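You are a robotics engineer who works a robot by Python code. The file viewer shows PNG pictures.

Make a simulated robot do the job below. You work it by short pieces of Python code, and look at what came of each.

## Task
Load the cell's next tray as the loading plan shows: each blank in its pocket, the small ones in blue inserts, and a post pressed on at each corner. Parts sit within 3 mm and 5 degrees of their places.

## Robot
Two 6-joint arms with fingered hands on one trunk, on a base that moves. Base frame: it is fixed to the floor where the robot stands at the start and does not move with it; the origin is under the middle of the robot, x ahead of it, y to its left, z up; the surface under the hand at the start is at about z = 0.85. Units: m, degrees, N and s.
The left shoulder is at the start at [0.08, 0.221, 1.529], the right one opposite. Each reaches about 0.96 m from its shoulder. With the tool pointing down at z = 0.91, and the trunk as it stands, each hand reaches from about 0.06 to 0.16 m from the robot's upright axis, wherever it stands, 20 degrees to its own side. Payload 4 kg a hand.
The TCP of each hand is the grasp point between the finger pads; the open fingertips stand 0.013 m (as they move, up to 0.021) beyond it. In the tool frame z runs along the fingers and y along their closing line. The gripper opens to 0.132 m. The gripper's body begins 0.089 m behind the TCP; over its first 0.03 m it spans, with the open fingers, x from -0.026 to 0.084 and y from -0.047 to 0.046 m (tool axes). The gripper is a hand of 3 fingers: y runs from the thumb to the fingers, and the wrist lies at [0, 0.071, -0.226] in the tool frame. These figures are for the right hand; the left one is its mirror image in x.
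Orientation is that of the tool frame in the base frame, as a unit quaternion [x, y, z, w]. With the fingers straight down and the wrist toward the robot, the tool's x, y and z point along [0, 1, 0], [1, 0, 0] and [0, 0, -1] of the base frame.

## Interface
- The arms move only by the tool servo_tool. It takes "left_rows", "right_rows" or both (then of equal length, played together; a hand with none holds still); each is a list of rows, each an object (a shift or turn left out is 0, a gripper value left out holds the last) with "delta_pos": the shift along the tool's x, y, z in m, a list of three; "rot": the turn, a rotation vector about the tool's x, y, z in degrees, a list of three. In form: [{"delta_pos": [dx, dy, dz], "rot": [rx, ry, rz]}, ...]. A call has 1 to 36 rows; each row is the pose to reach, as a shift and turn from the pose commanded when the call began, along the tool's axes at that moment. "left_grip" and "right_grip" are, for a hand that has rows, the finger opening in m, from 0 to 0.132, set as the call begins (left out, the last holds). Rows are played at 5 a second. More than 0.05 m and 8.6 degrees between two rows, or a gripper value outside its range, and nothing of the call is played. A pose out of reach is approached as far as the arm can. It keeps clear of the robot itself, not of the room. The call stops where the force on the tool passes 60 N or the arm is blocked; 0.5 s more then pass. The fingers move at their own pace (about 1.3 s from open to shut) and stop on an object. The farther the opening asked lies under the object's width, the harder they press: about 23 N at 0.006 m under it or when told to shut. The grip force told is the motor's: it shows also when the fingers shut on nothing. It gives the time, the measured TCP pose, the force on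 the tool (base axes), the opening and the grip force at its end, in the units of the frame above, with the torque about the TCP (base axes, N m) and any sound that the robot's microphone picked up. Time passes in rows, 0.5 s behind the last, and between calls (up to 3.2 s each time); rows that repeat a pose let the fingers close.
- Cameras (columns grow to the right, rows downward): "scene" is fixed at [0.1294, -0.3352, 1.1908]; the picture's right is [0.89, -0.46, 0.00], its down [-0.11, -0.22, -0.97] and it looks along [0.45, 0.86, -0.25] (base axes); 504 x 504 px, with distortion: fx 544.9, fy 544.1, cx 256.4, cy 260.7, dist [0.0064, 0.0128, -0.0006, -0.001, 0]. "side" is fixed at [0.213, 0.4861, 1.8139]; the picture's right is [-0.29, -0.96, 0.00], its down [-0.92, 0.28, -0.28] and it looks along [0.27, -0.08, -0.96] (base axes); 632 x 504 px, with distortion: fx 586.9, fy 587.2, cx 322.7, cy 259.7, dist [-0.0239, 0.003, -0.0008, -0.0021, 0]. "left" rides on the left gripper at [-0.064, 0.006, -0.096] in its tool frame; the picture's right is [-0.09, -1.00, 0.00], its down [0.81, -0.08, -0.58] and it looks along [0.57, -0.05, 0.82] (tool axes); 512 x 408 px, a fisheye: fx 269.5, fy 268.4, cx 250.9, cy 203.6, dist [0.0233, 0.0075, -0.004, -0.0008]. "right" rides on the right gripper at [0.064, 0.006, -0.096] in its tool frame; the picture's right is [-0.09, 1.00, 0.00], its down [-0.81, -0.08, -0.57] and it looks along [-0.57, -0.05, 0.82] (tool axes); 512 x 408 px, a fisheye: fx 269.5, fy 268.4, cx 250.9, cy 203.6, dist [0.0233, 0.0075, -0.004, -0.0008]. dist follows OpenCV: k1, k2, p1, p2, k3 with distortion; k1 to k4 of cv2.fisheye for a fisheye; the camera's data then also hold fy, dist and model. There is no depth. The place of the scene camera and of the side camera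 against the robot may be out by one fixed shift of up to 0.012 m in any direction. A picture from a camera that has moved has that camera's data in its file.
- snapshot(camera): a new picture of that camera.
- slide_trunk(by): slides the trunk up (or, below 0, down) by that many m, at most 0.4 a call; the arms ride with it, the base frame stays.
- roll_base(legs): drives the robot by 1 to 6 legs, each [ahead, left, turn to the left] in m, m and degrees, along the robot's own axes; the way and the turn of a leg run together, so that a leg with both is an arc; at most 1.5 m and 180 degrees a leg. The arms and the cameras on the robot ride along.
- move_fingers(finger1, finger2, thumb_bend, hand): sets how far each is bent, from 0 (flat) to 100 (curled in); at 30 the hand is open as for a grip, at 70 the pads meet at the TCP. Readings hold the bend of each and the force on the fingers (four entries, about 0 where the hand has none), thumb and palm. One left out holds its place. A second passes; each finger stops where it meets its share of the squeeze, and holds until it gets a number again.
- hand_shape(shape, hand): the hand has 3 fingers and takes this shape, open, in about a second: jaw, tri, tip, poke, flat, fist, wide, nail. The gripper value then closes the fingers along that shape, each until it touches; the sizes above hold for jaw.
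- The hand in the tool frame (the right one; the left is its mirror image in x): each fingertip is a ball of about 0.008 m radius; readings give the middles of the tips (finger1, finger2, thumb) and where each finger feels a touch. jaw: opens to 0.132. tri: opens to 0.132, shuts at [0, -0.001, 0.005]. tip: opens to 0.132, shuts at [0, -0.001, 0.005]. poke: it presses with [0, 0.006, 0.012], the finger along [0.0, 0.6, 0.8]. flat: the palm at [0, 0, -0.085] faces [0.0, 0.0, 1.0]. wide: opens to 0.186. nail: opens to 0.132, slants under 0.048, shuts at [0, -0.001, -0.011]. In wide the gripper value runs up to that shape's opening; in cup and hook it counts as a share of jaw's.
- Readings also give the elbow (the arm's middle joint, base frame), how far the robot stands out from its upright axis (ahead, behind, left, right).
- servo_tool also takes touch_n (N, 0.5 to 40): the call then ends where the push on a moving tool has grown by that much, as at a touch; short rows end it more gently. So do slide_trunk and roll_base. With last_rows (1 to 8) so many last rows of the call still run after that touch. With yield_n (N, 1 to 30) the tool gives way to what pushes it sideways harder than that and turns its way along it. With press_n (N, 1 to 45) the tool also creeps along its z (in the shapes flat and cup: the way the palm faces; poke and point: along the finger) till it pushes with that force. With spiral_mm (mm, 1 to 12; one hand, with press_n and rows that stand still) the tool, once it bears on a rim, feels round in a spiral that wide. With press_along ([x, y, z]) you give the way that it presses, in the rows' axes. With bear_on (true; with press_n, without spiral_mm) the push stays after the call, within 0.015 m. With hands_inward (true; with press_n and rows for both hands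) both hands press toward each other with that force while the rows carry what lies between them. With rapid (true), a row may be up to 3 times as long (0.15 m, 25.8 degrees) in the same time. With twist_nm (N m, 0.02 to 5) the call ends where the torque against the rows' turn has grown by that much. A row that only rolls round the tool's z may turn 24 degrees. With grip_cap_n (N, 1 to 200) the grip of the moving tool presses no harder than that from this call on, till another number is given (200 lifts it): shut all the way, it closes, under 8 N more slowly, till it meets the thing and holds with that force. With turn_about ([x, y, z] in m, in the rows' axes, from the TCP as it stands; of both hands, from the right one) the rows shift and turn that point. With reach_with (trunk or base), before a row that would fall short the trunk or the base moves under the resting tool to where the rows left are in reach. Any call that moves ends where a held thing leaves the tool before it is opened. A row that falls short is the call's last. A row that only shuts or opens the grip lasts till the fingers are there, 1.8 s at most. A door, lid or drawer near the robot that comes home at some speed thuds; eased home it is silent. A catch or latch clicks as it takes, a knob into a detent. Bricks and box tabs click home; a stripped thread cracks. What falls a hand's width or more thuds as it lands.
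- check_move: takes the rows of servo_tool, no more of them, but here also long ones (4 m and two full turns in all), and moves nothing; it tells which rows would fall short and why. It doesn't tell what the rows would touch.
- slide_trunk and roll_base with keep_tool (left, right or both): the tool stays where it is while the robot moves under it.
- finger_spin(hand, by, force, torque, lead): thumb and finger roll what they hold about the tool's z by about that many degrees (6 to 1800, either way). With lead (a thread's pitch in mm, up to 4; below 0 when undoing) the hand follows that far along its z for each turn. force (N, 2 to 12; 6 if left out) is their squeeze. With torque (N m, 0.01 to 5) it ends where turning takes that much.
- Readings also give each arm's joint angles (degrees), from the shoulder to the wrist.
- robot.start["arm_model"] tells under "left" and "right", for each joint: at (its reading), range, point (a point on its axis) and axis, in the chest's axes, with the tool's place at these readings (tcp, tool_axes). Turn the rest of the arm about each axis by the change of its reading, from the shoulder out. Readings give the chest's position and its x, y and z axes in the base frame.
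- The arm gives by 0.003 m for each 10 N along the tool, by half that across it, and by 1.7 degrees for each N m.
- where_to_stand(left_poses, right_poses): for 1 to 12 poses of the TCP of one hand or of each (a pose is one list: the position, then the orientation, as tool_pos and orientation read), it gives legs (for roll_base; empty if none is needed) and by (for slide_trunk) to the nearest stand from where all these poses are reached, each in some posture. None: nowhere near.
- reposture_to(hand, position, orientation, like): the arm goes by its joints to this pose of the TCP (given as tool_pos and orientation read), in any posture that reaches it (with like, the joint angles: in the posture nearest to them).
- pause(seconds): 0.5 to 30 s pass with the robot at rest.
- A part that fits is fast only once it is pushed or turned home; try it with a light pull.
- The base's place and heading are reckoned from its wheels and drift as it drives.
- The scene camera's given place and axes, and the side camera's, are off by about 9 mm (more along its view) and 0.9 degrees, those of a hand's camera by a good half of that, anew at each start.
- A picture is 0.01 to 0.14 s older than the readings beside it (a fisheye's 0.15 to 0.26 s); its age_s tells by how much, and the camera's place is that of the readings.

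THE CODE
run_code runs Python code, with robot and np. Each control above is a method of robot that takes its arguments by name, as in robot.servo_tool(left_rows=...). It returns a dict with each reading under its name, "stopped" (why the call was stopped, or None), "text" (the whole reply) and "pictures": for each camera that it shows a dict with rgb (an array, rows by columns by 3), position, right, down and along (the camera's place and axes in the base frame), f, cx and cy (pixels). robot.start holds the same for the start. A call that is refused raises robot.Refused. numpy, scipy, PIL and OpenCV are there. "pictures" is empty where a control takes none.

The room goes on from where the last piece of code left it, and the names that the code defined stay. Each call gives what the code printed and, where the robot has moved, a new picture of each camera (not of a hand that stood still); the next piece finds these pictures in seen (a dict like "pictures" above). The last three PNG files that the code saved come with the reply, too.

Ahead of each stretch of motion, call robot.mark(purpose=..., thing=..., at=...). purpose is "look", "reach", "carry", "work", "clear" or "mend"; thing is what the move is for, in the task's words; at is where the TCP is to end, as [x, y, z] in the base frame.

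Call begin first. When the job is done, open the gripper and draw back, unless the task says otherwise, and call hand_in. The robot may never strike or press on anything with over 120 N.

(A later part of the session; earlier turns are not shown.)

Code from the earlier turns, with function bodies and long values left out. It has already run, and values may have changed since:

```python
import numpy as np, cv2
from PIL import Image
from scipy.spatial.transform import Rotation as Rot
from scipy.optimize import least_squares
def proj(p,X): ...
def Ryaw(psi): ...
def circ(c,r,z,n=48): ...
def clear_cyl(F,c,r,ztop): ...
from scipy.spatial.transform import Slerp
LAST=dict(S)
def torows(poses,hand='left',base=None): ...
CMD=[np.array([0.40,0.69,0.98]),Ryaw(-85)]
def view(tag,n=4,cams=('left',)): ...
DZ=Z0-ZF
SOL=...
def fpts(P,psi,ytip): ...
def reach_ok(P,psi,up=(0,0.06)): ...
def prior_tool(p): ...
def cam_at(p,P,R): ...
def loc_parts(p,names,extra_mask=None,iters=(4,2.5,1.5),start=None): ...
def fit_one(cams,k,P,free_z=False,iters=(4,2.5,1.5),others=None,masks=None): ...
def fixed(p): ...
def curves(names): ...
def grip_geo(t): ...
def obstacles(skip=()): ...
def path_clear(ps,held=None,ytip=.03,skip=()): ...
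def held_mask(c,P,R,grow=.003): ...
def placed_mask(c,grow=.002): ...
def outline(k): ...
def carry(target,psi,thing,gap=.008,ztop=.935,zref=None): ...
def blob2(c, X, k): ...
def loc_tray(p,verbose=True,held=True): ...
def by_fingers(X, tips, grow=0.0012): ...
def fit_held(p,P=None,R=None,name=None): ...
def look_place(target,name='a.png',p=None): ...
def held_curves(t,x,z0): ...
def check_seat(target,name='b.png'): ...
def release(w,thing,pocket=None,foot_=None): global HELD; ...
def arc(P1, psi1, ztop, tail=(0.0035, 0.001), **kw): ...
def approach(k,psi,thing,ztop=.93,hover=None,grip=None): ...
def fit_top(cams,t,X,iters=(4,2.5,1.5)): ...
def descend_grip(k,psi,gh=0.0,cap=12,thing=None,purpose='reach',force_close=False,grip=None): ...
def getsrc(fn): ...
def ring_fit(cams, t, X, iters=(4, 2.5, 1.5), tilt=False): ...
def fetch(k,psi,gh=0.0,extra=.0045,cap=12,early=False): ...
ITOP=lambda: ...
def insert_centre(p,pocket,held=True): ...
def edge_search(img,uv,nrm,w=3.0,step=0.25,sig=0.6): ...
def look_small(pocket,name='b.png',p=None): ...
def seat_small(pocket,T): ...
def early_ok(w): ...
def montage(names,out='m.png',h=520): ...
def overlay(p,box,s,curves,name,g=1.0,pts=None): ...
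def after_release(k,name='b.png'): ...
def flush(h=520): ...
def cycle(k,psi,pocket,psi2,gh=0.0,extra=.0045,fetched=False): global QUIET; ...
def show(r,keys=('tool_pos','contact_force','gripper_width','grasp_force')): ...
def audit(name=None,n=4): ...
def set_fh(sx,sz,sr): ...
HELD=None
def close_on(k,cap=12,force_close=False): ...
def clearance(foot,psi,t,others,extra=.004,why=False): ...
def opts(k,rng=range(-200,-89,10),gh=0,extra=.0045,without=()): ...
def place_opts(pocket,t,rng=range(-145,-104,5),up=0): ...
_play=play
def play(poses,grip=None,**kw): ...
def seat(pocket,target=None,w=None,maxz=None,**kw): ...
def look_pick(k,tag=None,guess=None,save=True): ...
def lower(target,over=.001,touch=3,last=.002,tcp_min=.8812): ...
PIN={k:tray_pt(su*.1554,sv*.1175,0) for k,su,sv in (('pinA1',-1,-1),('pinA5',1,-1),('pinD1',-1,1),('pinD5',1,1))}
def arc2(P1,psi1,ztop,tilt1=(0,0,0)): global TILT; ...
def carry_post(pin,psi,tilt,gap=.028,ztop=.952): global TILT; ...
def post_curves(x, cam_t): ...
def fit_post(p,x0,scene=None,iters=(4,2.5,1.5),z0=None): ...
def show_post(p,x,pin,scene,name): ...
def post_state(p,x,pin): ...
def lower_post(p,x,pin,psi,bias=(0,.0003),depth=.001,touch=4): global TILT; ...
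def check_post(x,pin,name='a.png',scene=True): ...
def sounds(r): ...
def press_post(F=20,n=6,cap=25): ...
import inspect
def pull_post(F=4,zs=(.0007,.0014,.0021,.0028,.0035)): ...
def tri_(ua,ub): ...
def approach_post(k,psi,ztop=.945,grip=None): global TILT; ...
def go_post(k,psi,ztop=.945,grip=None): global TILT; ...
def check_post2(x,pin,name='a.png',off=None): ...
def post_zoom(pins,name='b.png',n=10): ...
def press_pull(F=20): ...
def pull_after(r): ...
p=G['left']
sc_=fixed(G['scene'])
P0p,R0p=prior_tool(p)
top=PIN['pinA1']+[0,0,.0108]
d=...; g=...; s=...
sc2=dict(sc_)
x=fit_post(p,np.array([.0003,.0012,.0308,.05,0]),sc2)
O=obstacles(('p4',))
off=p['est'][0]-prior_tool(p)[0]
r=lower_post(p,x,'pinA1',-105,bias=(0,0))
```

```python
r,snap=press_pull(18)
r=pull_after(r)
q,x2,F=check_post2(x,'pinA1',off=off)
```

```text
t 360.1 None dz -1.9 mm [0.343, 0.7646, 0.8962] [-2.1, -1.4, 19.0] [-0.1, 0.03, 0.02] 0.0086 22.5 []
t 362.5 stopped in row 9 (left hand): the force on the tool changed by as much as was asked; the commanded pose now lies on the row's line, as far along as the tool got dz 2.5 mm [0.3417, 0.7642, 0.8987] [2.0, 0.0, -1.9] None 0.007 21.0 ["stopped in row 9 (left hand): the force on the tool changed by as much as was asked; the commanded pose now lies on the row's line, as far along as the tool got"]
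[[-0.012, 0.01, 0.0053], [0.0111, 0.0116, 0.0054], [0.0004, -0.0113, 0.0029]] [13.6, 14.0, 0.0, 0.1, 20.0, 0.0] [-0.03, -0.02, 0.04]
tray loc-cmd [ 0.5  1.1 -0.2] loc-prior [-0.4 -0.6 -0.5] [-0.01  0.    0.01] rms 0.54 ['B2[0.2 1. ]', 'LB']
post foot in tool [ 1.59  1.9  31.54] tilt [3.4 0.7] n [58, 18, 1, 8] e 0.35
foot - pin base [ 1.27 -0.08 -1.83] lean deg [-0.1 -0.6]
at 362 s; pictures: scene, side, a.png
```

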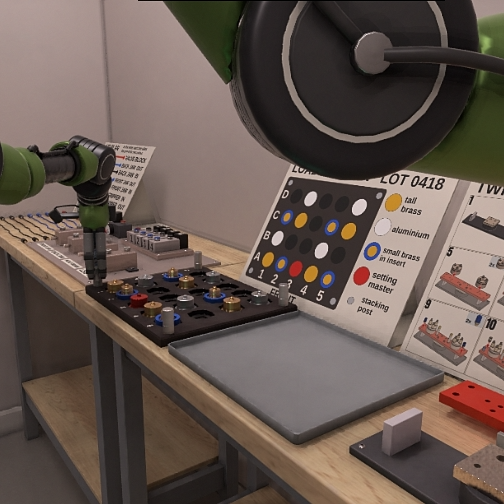

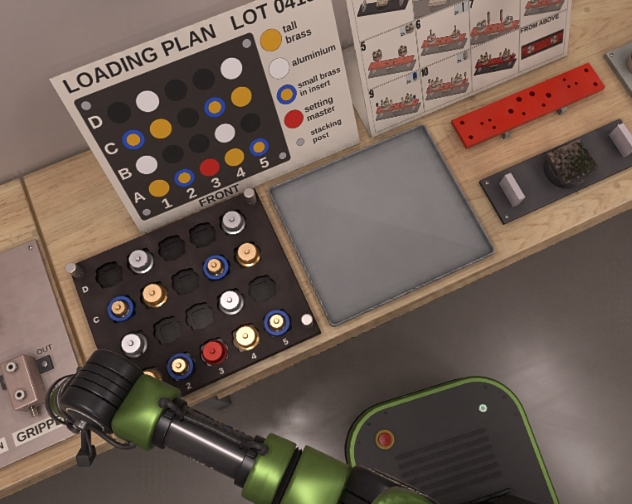

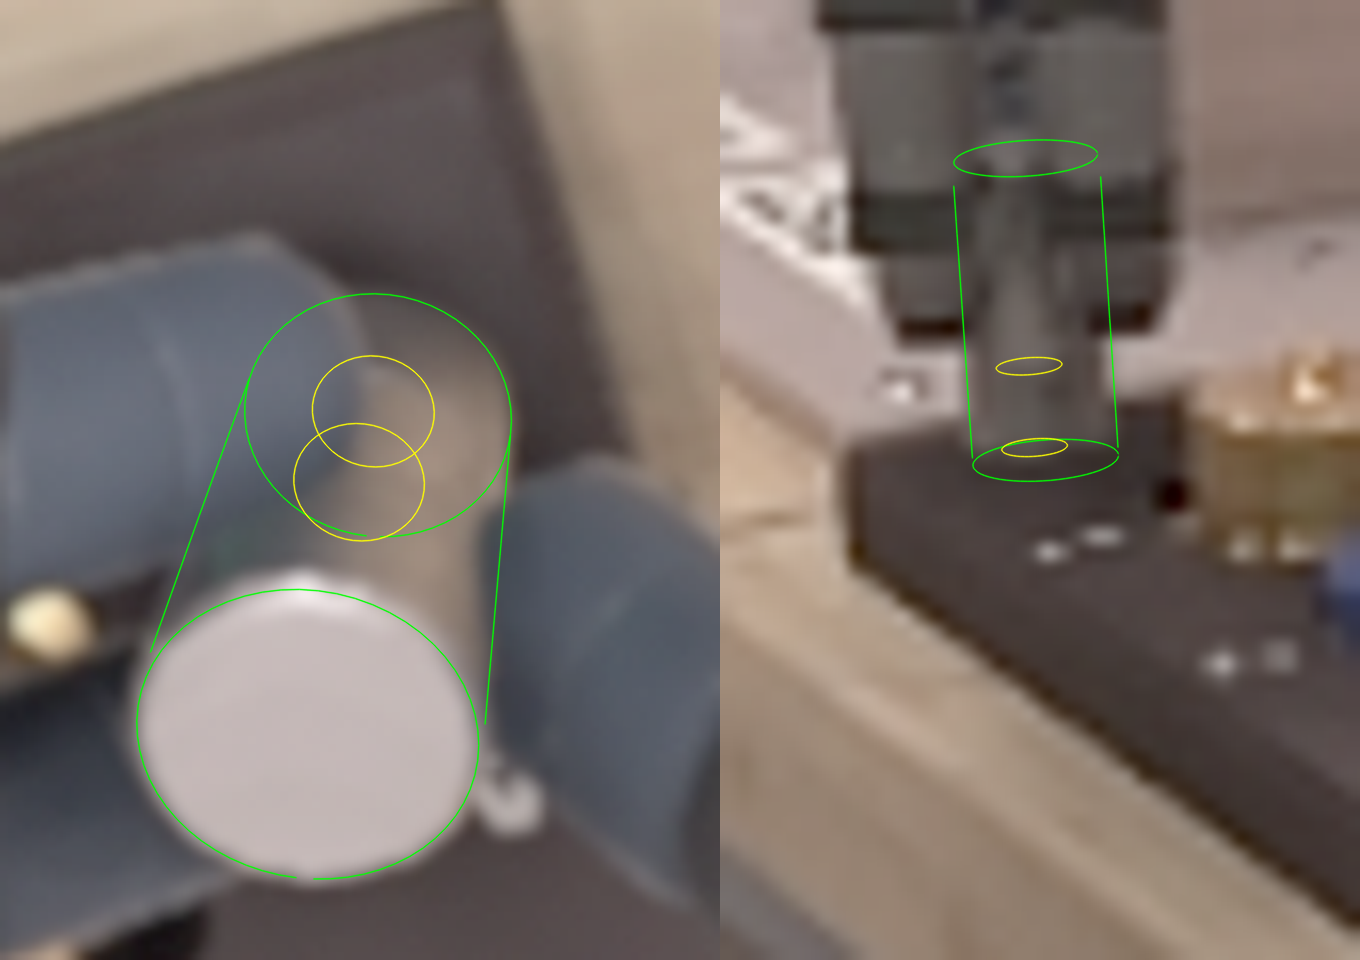

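```python
CMD[0]=.5*(CMD[0]+q['est'][0])
Pend=np.array([.225,.70,1.04]); print('reach',reach_ok(Pend,-100,(0,)))
r=release(.028,'stacking post','pinA1',PIN['pinA1'])
assert max(r['left_finger forces'])<1.5, r['left_finger forces']
P0=CMD[0].copy(); R0=CMD[1].copy(); sl=Slerp([0,1],Rot.from_matrix([R0,Ryaw(-100)]))
h=Pend-P0
prof=[(0,.010),(0,.022),(.01,.037),(.06,.056),(.17,.076),(.33,.096),(.52,.114),(.71,.127),(.87,.136),(.96,.1405),(1,h[2])]
ps=[(np.r_[P0[:2]+f*h[:2],P0[2]+z],sl(f).as_matrix()) for f,z in prof]
print((path_clear(ps,None,.022)*1000).round(0))
c=robot.check_move(left_rows=torows(ps,base=tuple(CMD)))['text'].split('\n')[0]; print(c); assert c.startswith('every row')
robot.mark(purpose='clear',thing='draw back from the loaded tray',at=Pend.tolist())
r=_play(ps[:4]); r=_play(ps[4:],.11); TILT=np.zeros(3)
audit('b.png',8); post_zoom(['pinA1','pinA5','pinD1','pinD5'],'c.png')
```

```text
reach 11.958882227298034
t 364.6  psi -104.7 [0.342, 0.7642, 0.8979] [0.1, 0.5, -0.2] 0.0271 0.1
[  6.   6.  11.  25.  42.  62.  85. 110. 132. 148. 157.]
every row is in reach
t 365.9  psi -104.7 [0.3342, 0.7594, 0.9525] [0.6, -0.9, -0.1] 0.0271 0.1
t 367.7  psi -100.0 [0.2267, 0.7015, 1.0397] [0.2, 0.2, -0.1] 0.1086 0.1
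AUDIT al1@B4 [0.4, -0.2, -0.5] | i4@C1 [-0.8, -0.4, 0.5] | al4@D5 [-0.7, -0.3, -0.2] | i2@C4 [-0.6, -0.0, 0.1] | s3@C1 [-1.3, -0.5, -1.9] | red@A3 [-0.7, -0.6, -0.9] | al3@B1 [0.4, 1.8, -0.7] | b1@A1 [-1.1, -0.0, -0.8] | s1@C4 [-0.5, 0.4, -1.7] | al2@D2 [0.3, -0.6, 0.2] | i1@A5 [-0.2, 0.6, 0.2] | s4@A5 [-0.9, 0.1, 0.5] | b4@C2 [-0.1, -1.8, -0.2] | i3@A2 [-0.6, 0.0, 0.6] | s2@A2 [-0.6, -0.5, -1.7] | b2@A4 [-0.1, -1.2, -0.7] | b3@C5 [0.3, -1.6, -0.6] | p1@p1 [0.1, -0.0, -0.3] | p2@p2 [-1.0, -1.6, 2.0] | p3@p3 [-0.6, -0.3, -0.2] | p4@p4 [0.4, -1.1, 0.5]
at 368 s; pictures: scene, left, side, b.png, c.png
```

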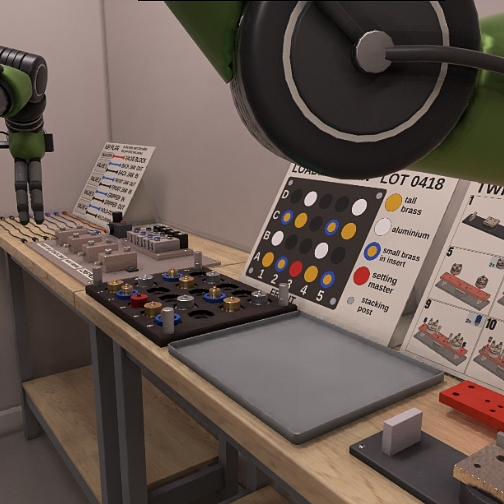

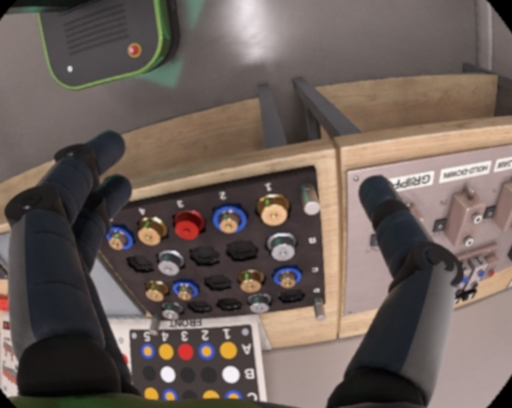

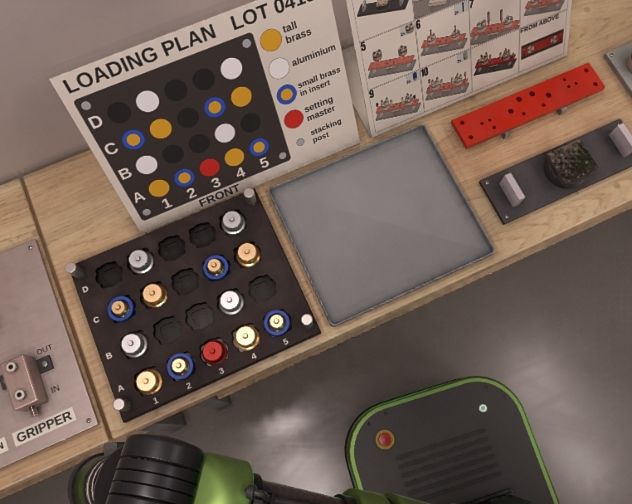

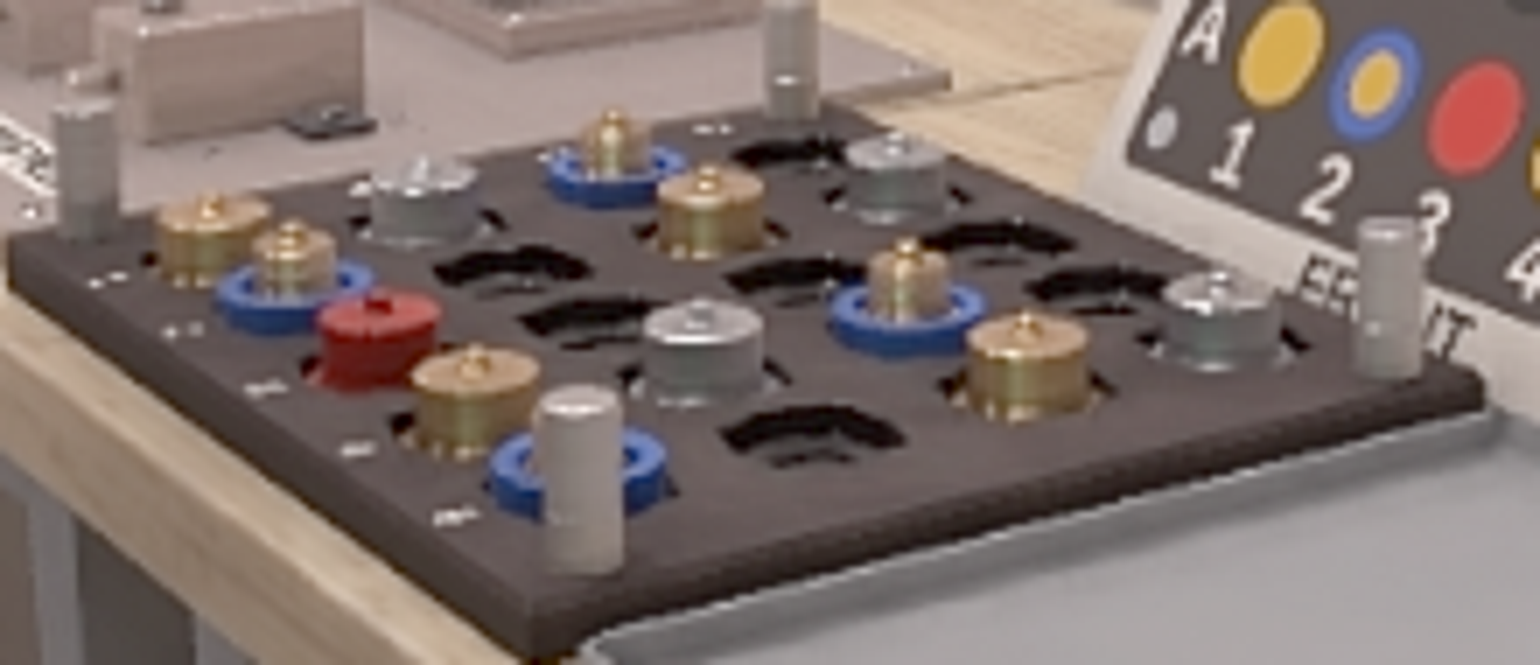

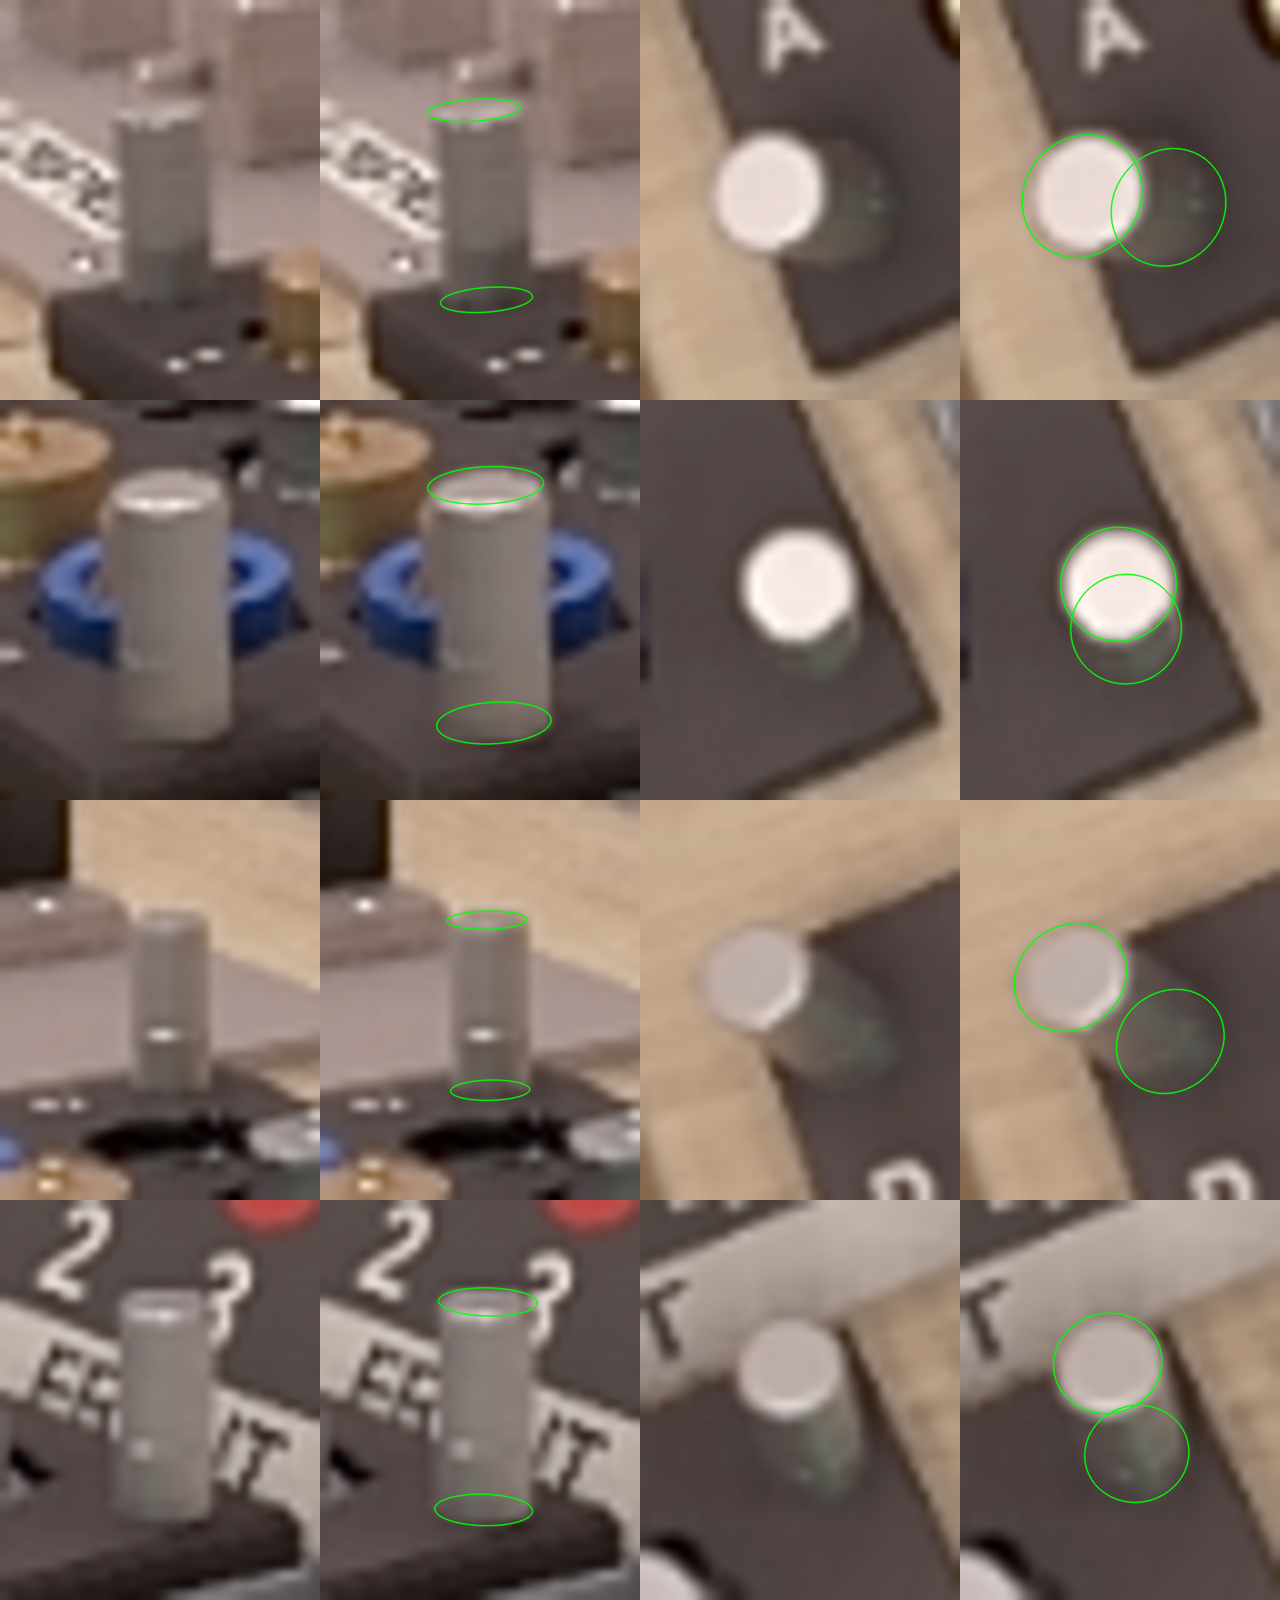

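```python
now=view('end',6,('side',))['side']['rgb'].astype(np.uint8); st0=robot.start['pictures']['side']['rgb']
Image.fromarray(np.hstack([st0,now])).save('a.png')
Image.fromarray(now[20:430,45:365]).resize((960,1230),Image.LANCZOS).save('b.png')
print(LAST['left_tool_pos'],LAST['left_gripper_width'],LAST['right_tool_pos'],LAST['right_gripper_width'])
```

```text
[0.2267, 0.7015, 1.0397] 0.1086 [0.6531, -0.2543, 1.0118] 0.1319
at 368 s; pictures: a.png, b.png
```

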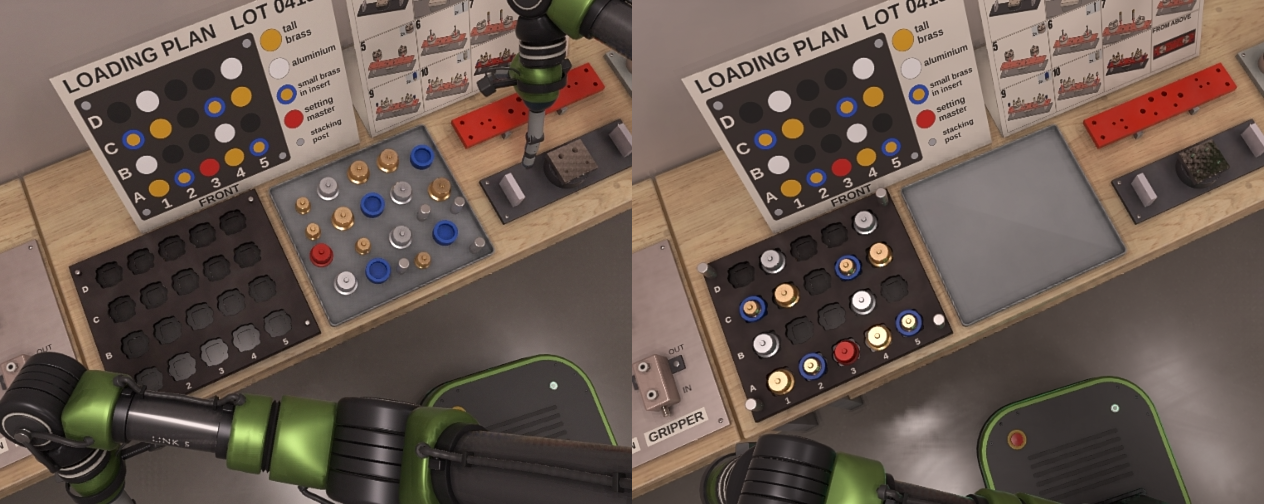

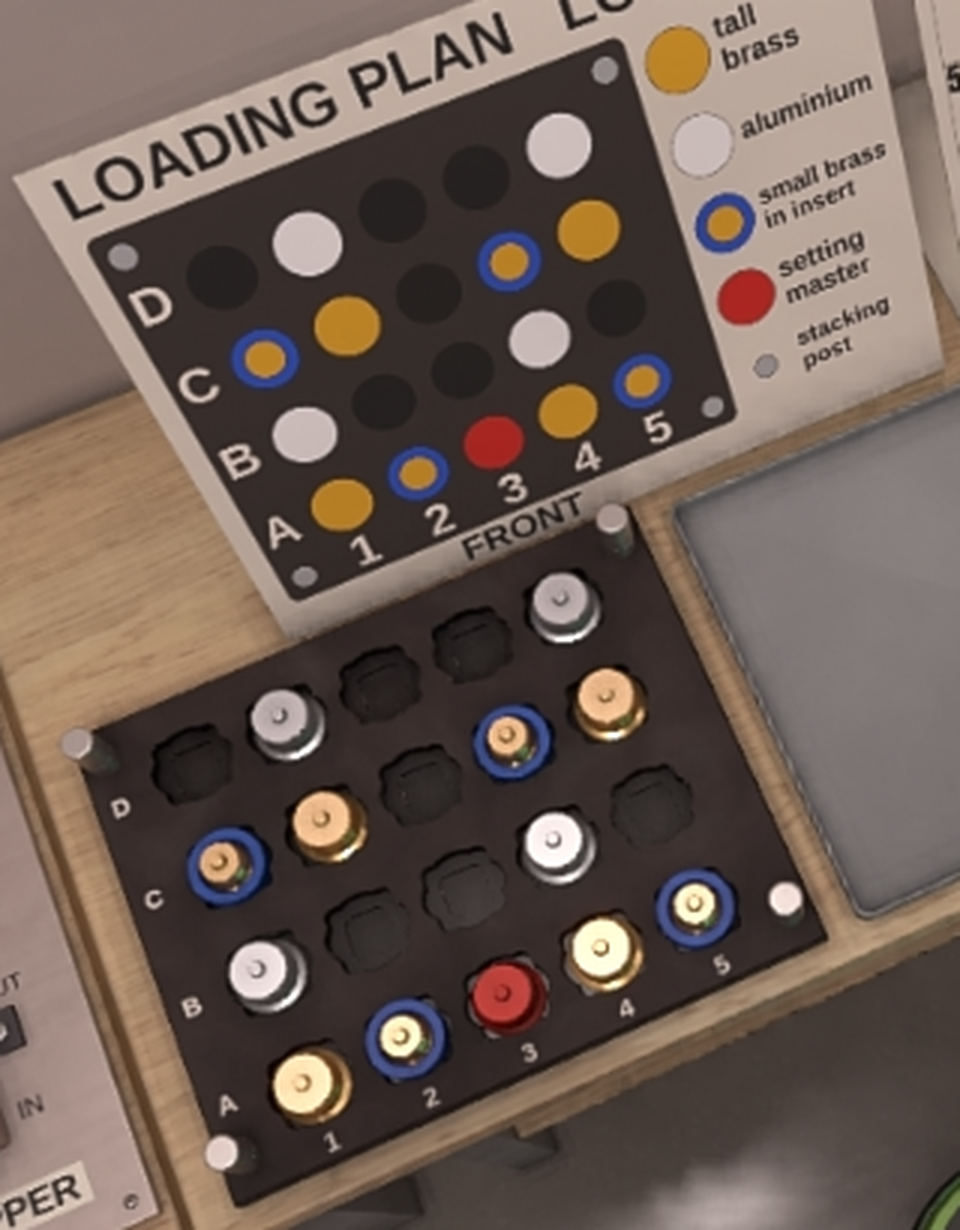

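Request:
hand_in()

```text
Handed in.
```

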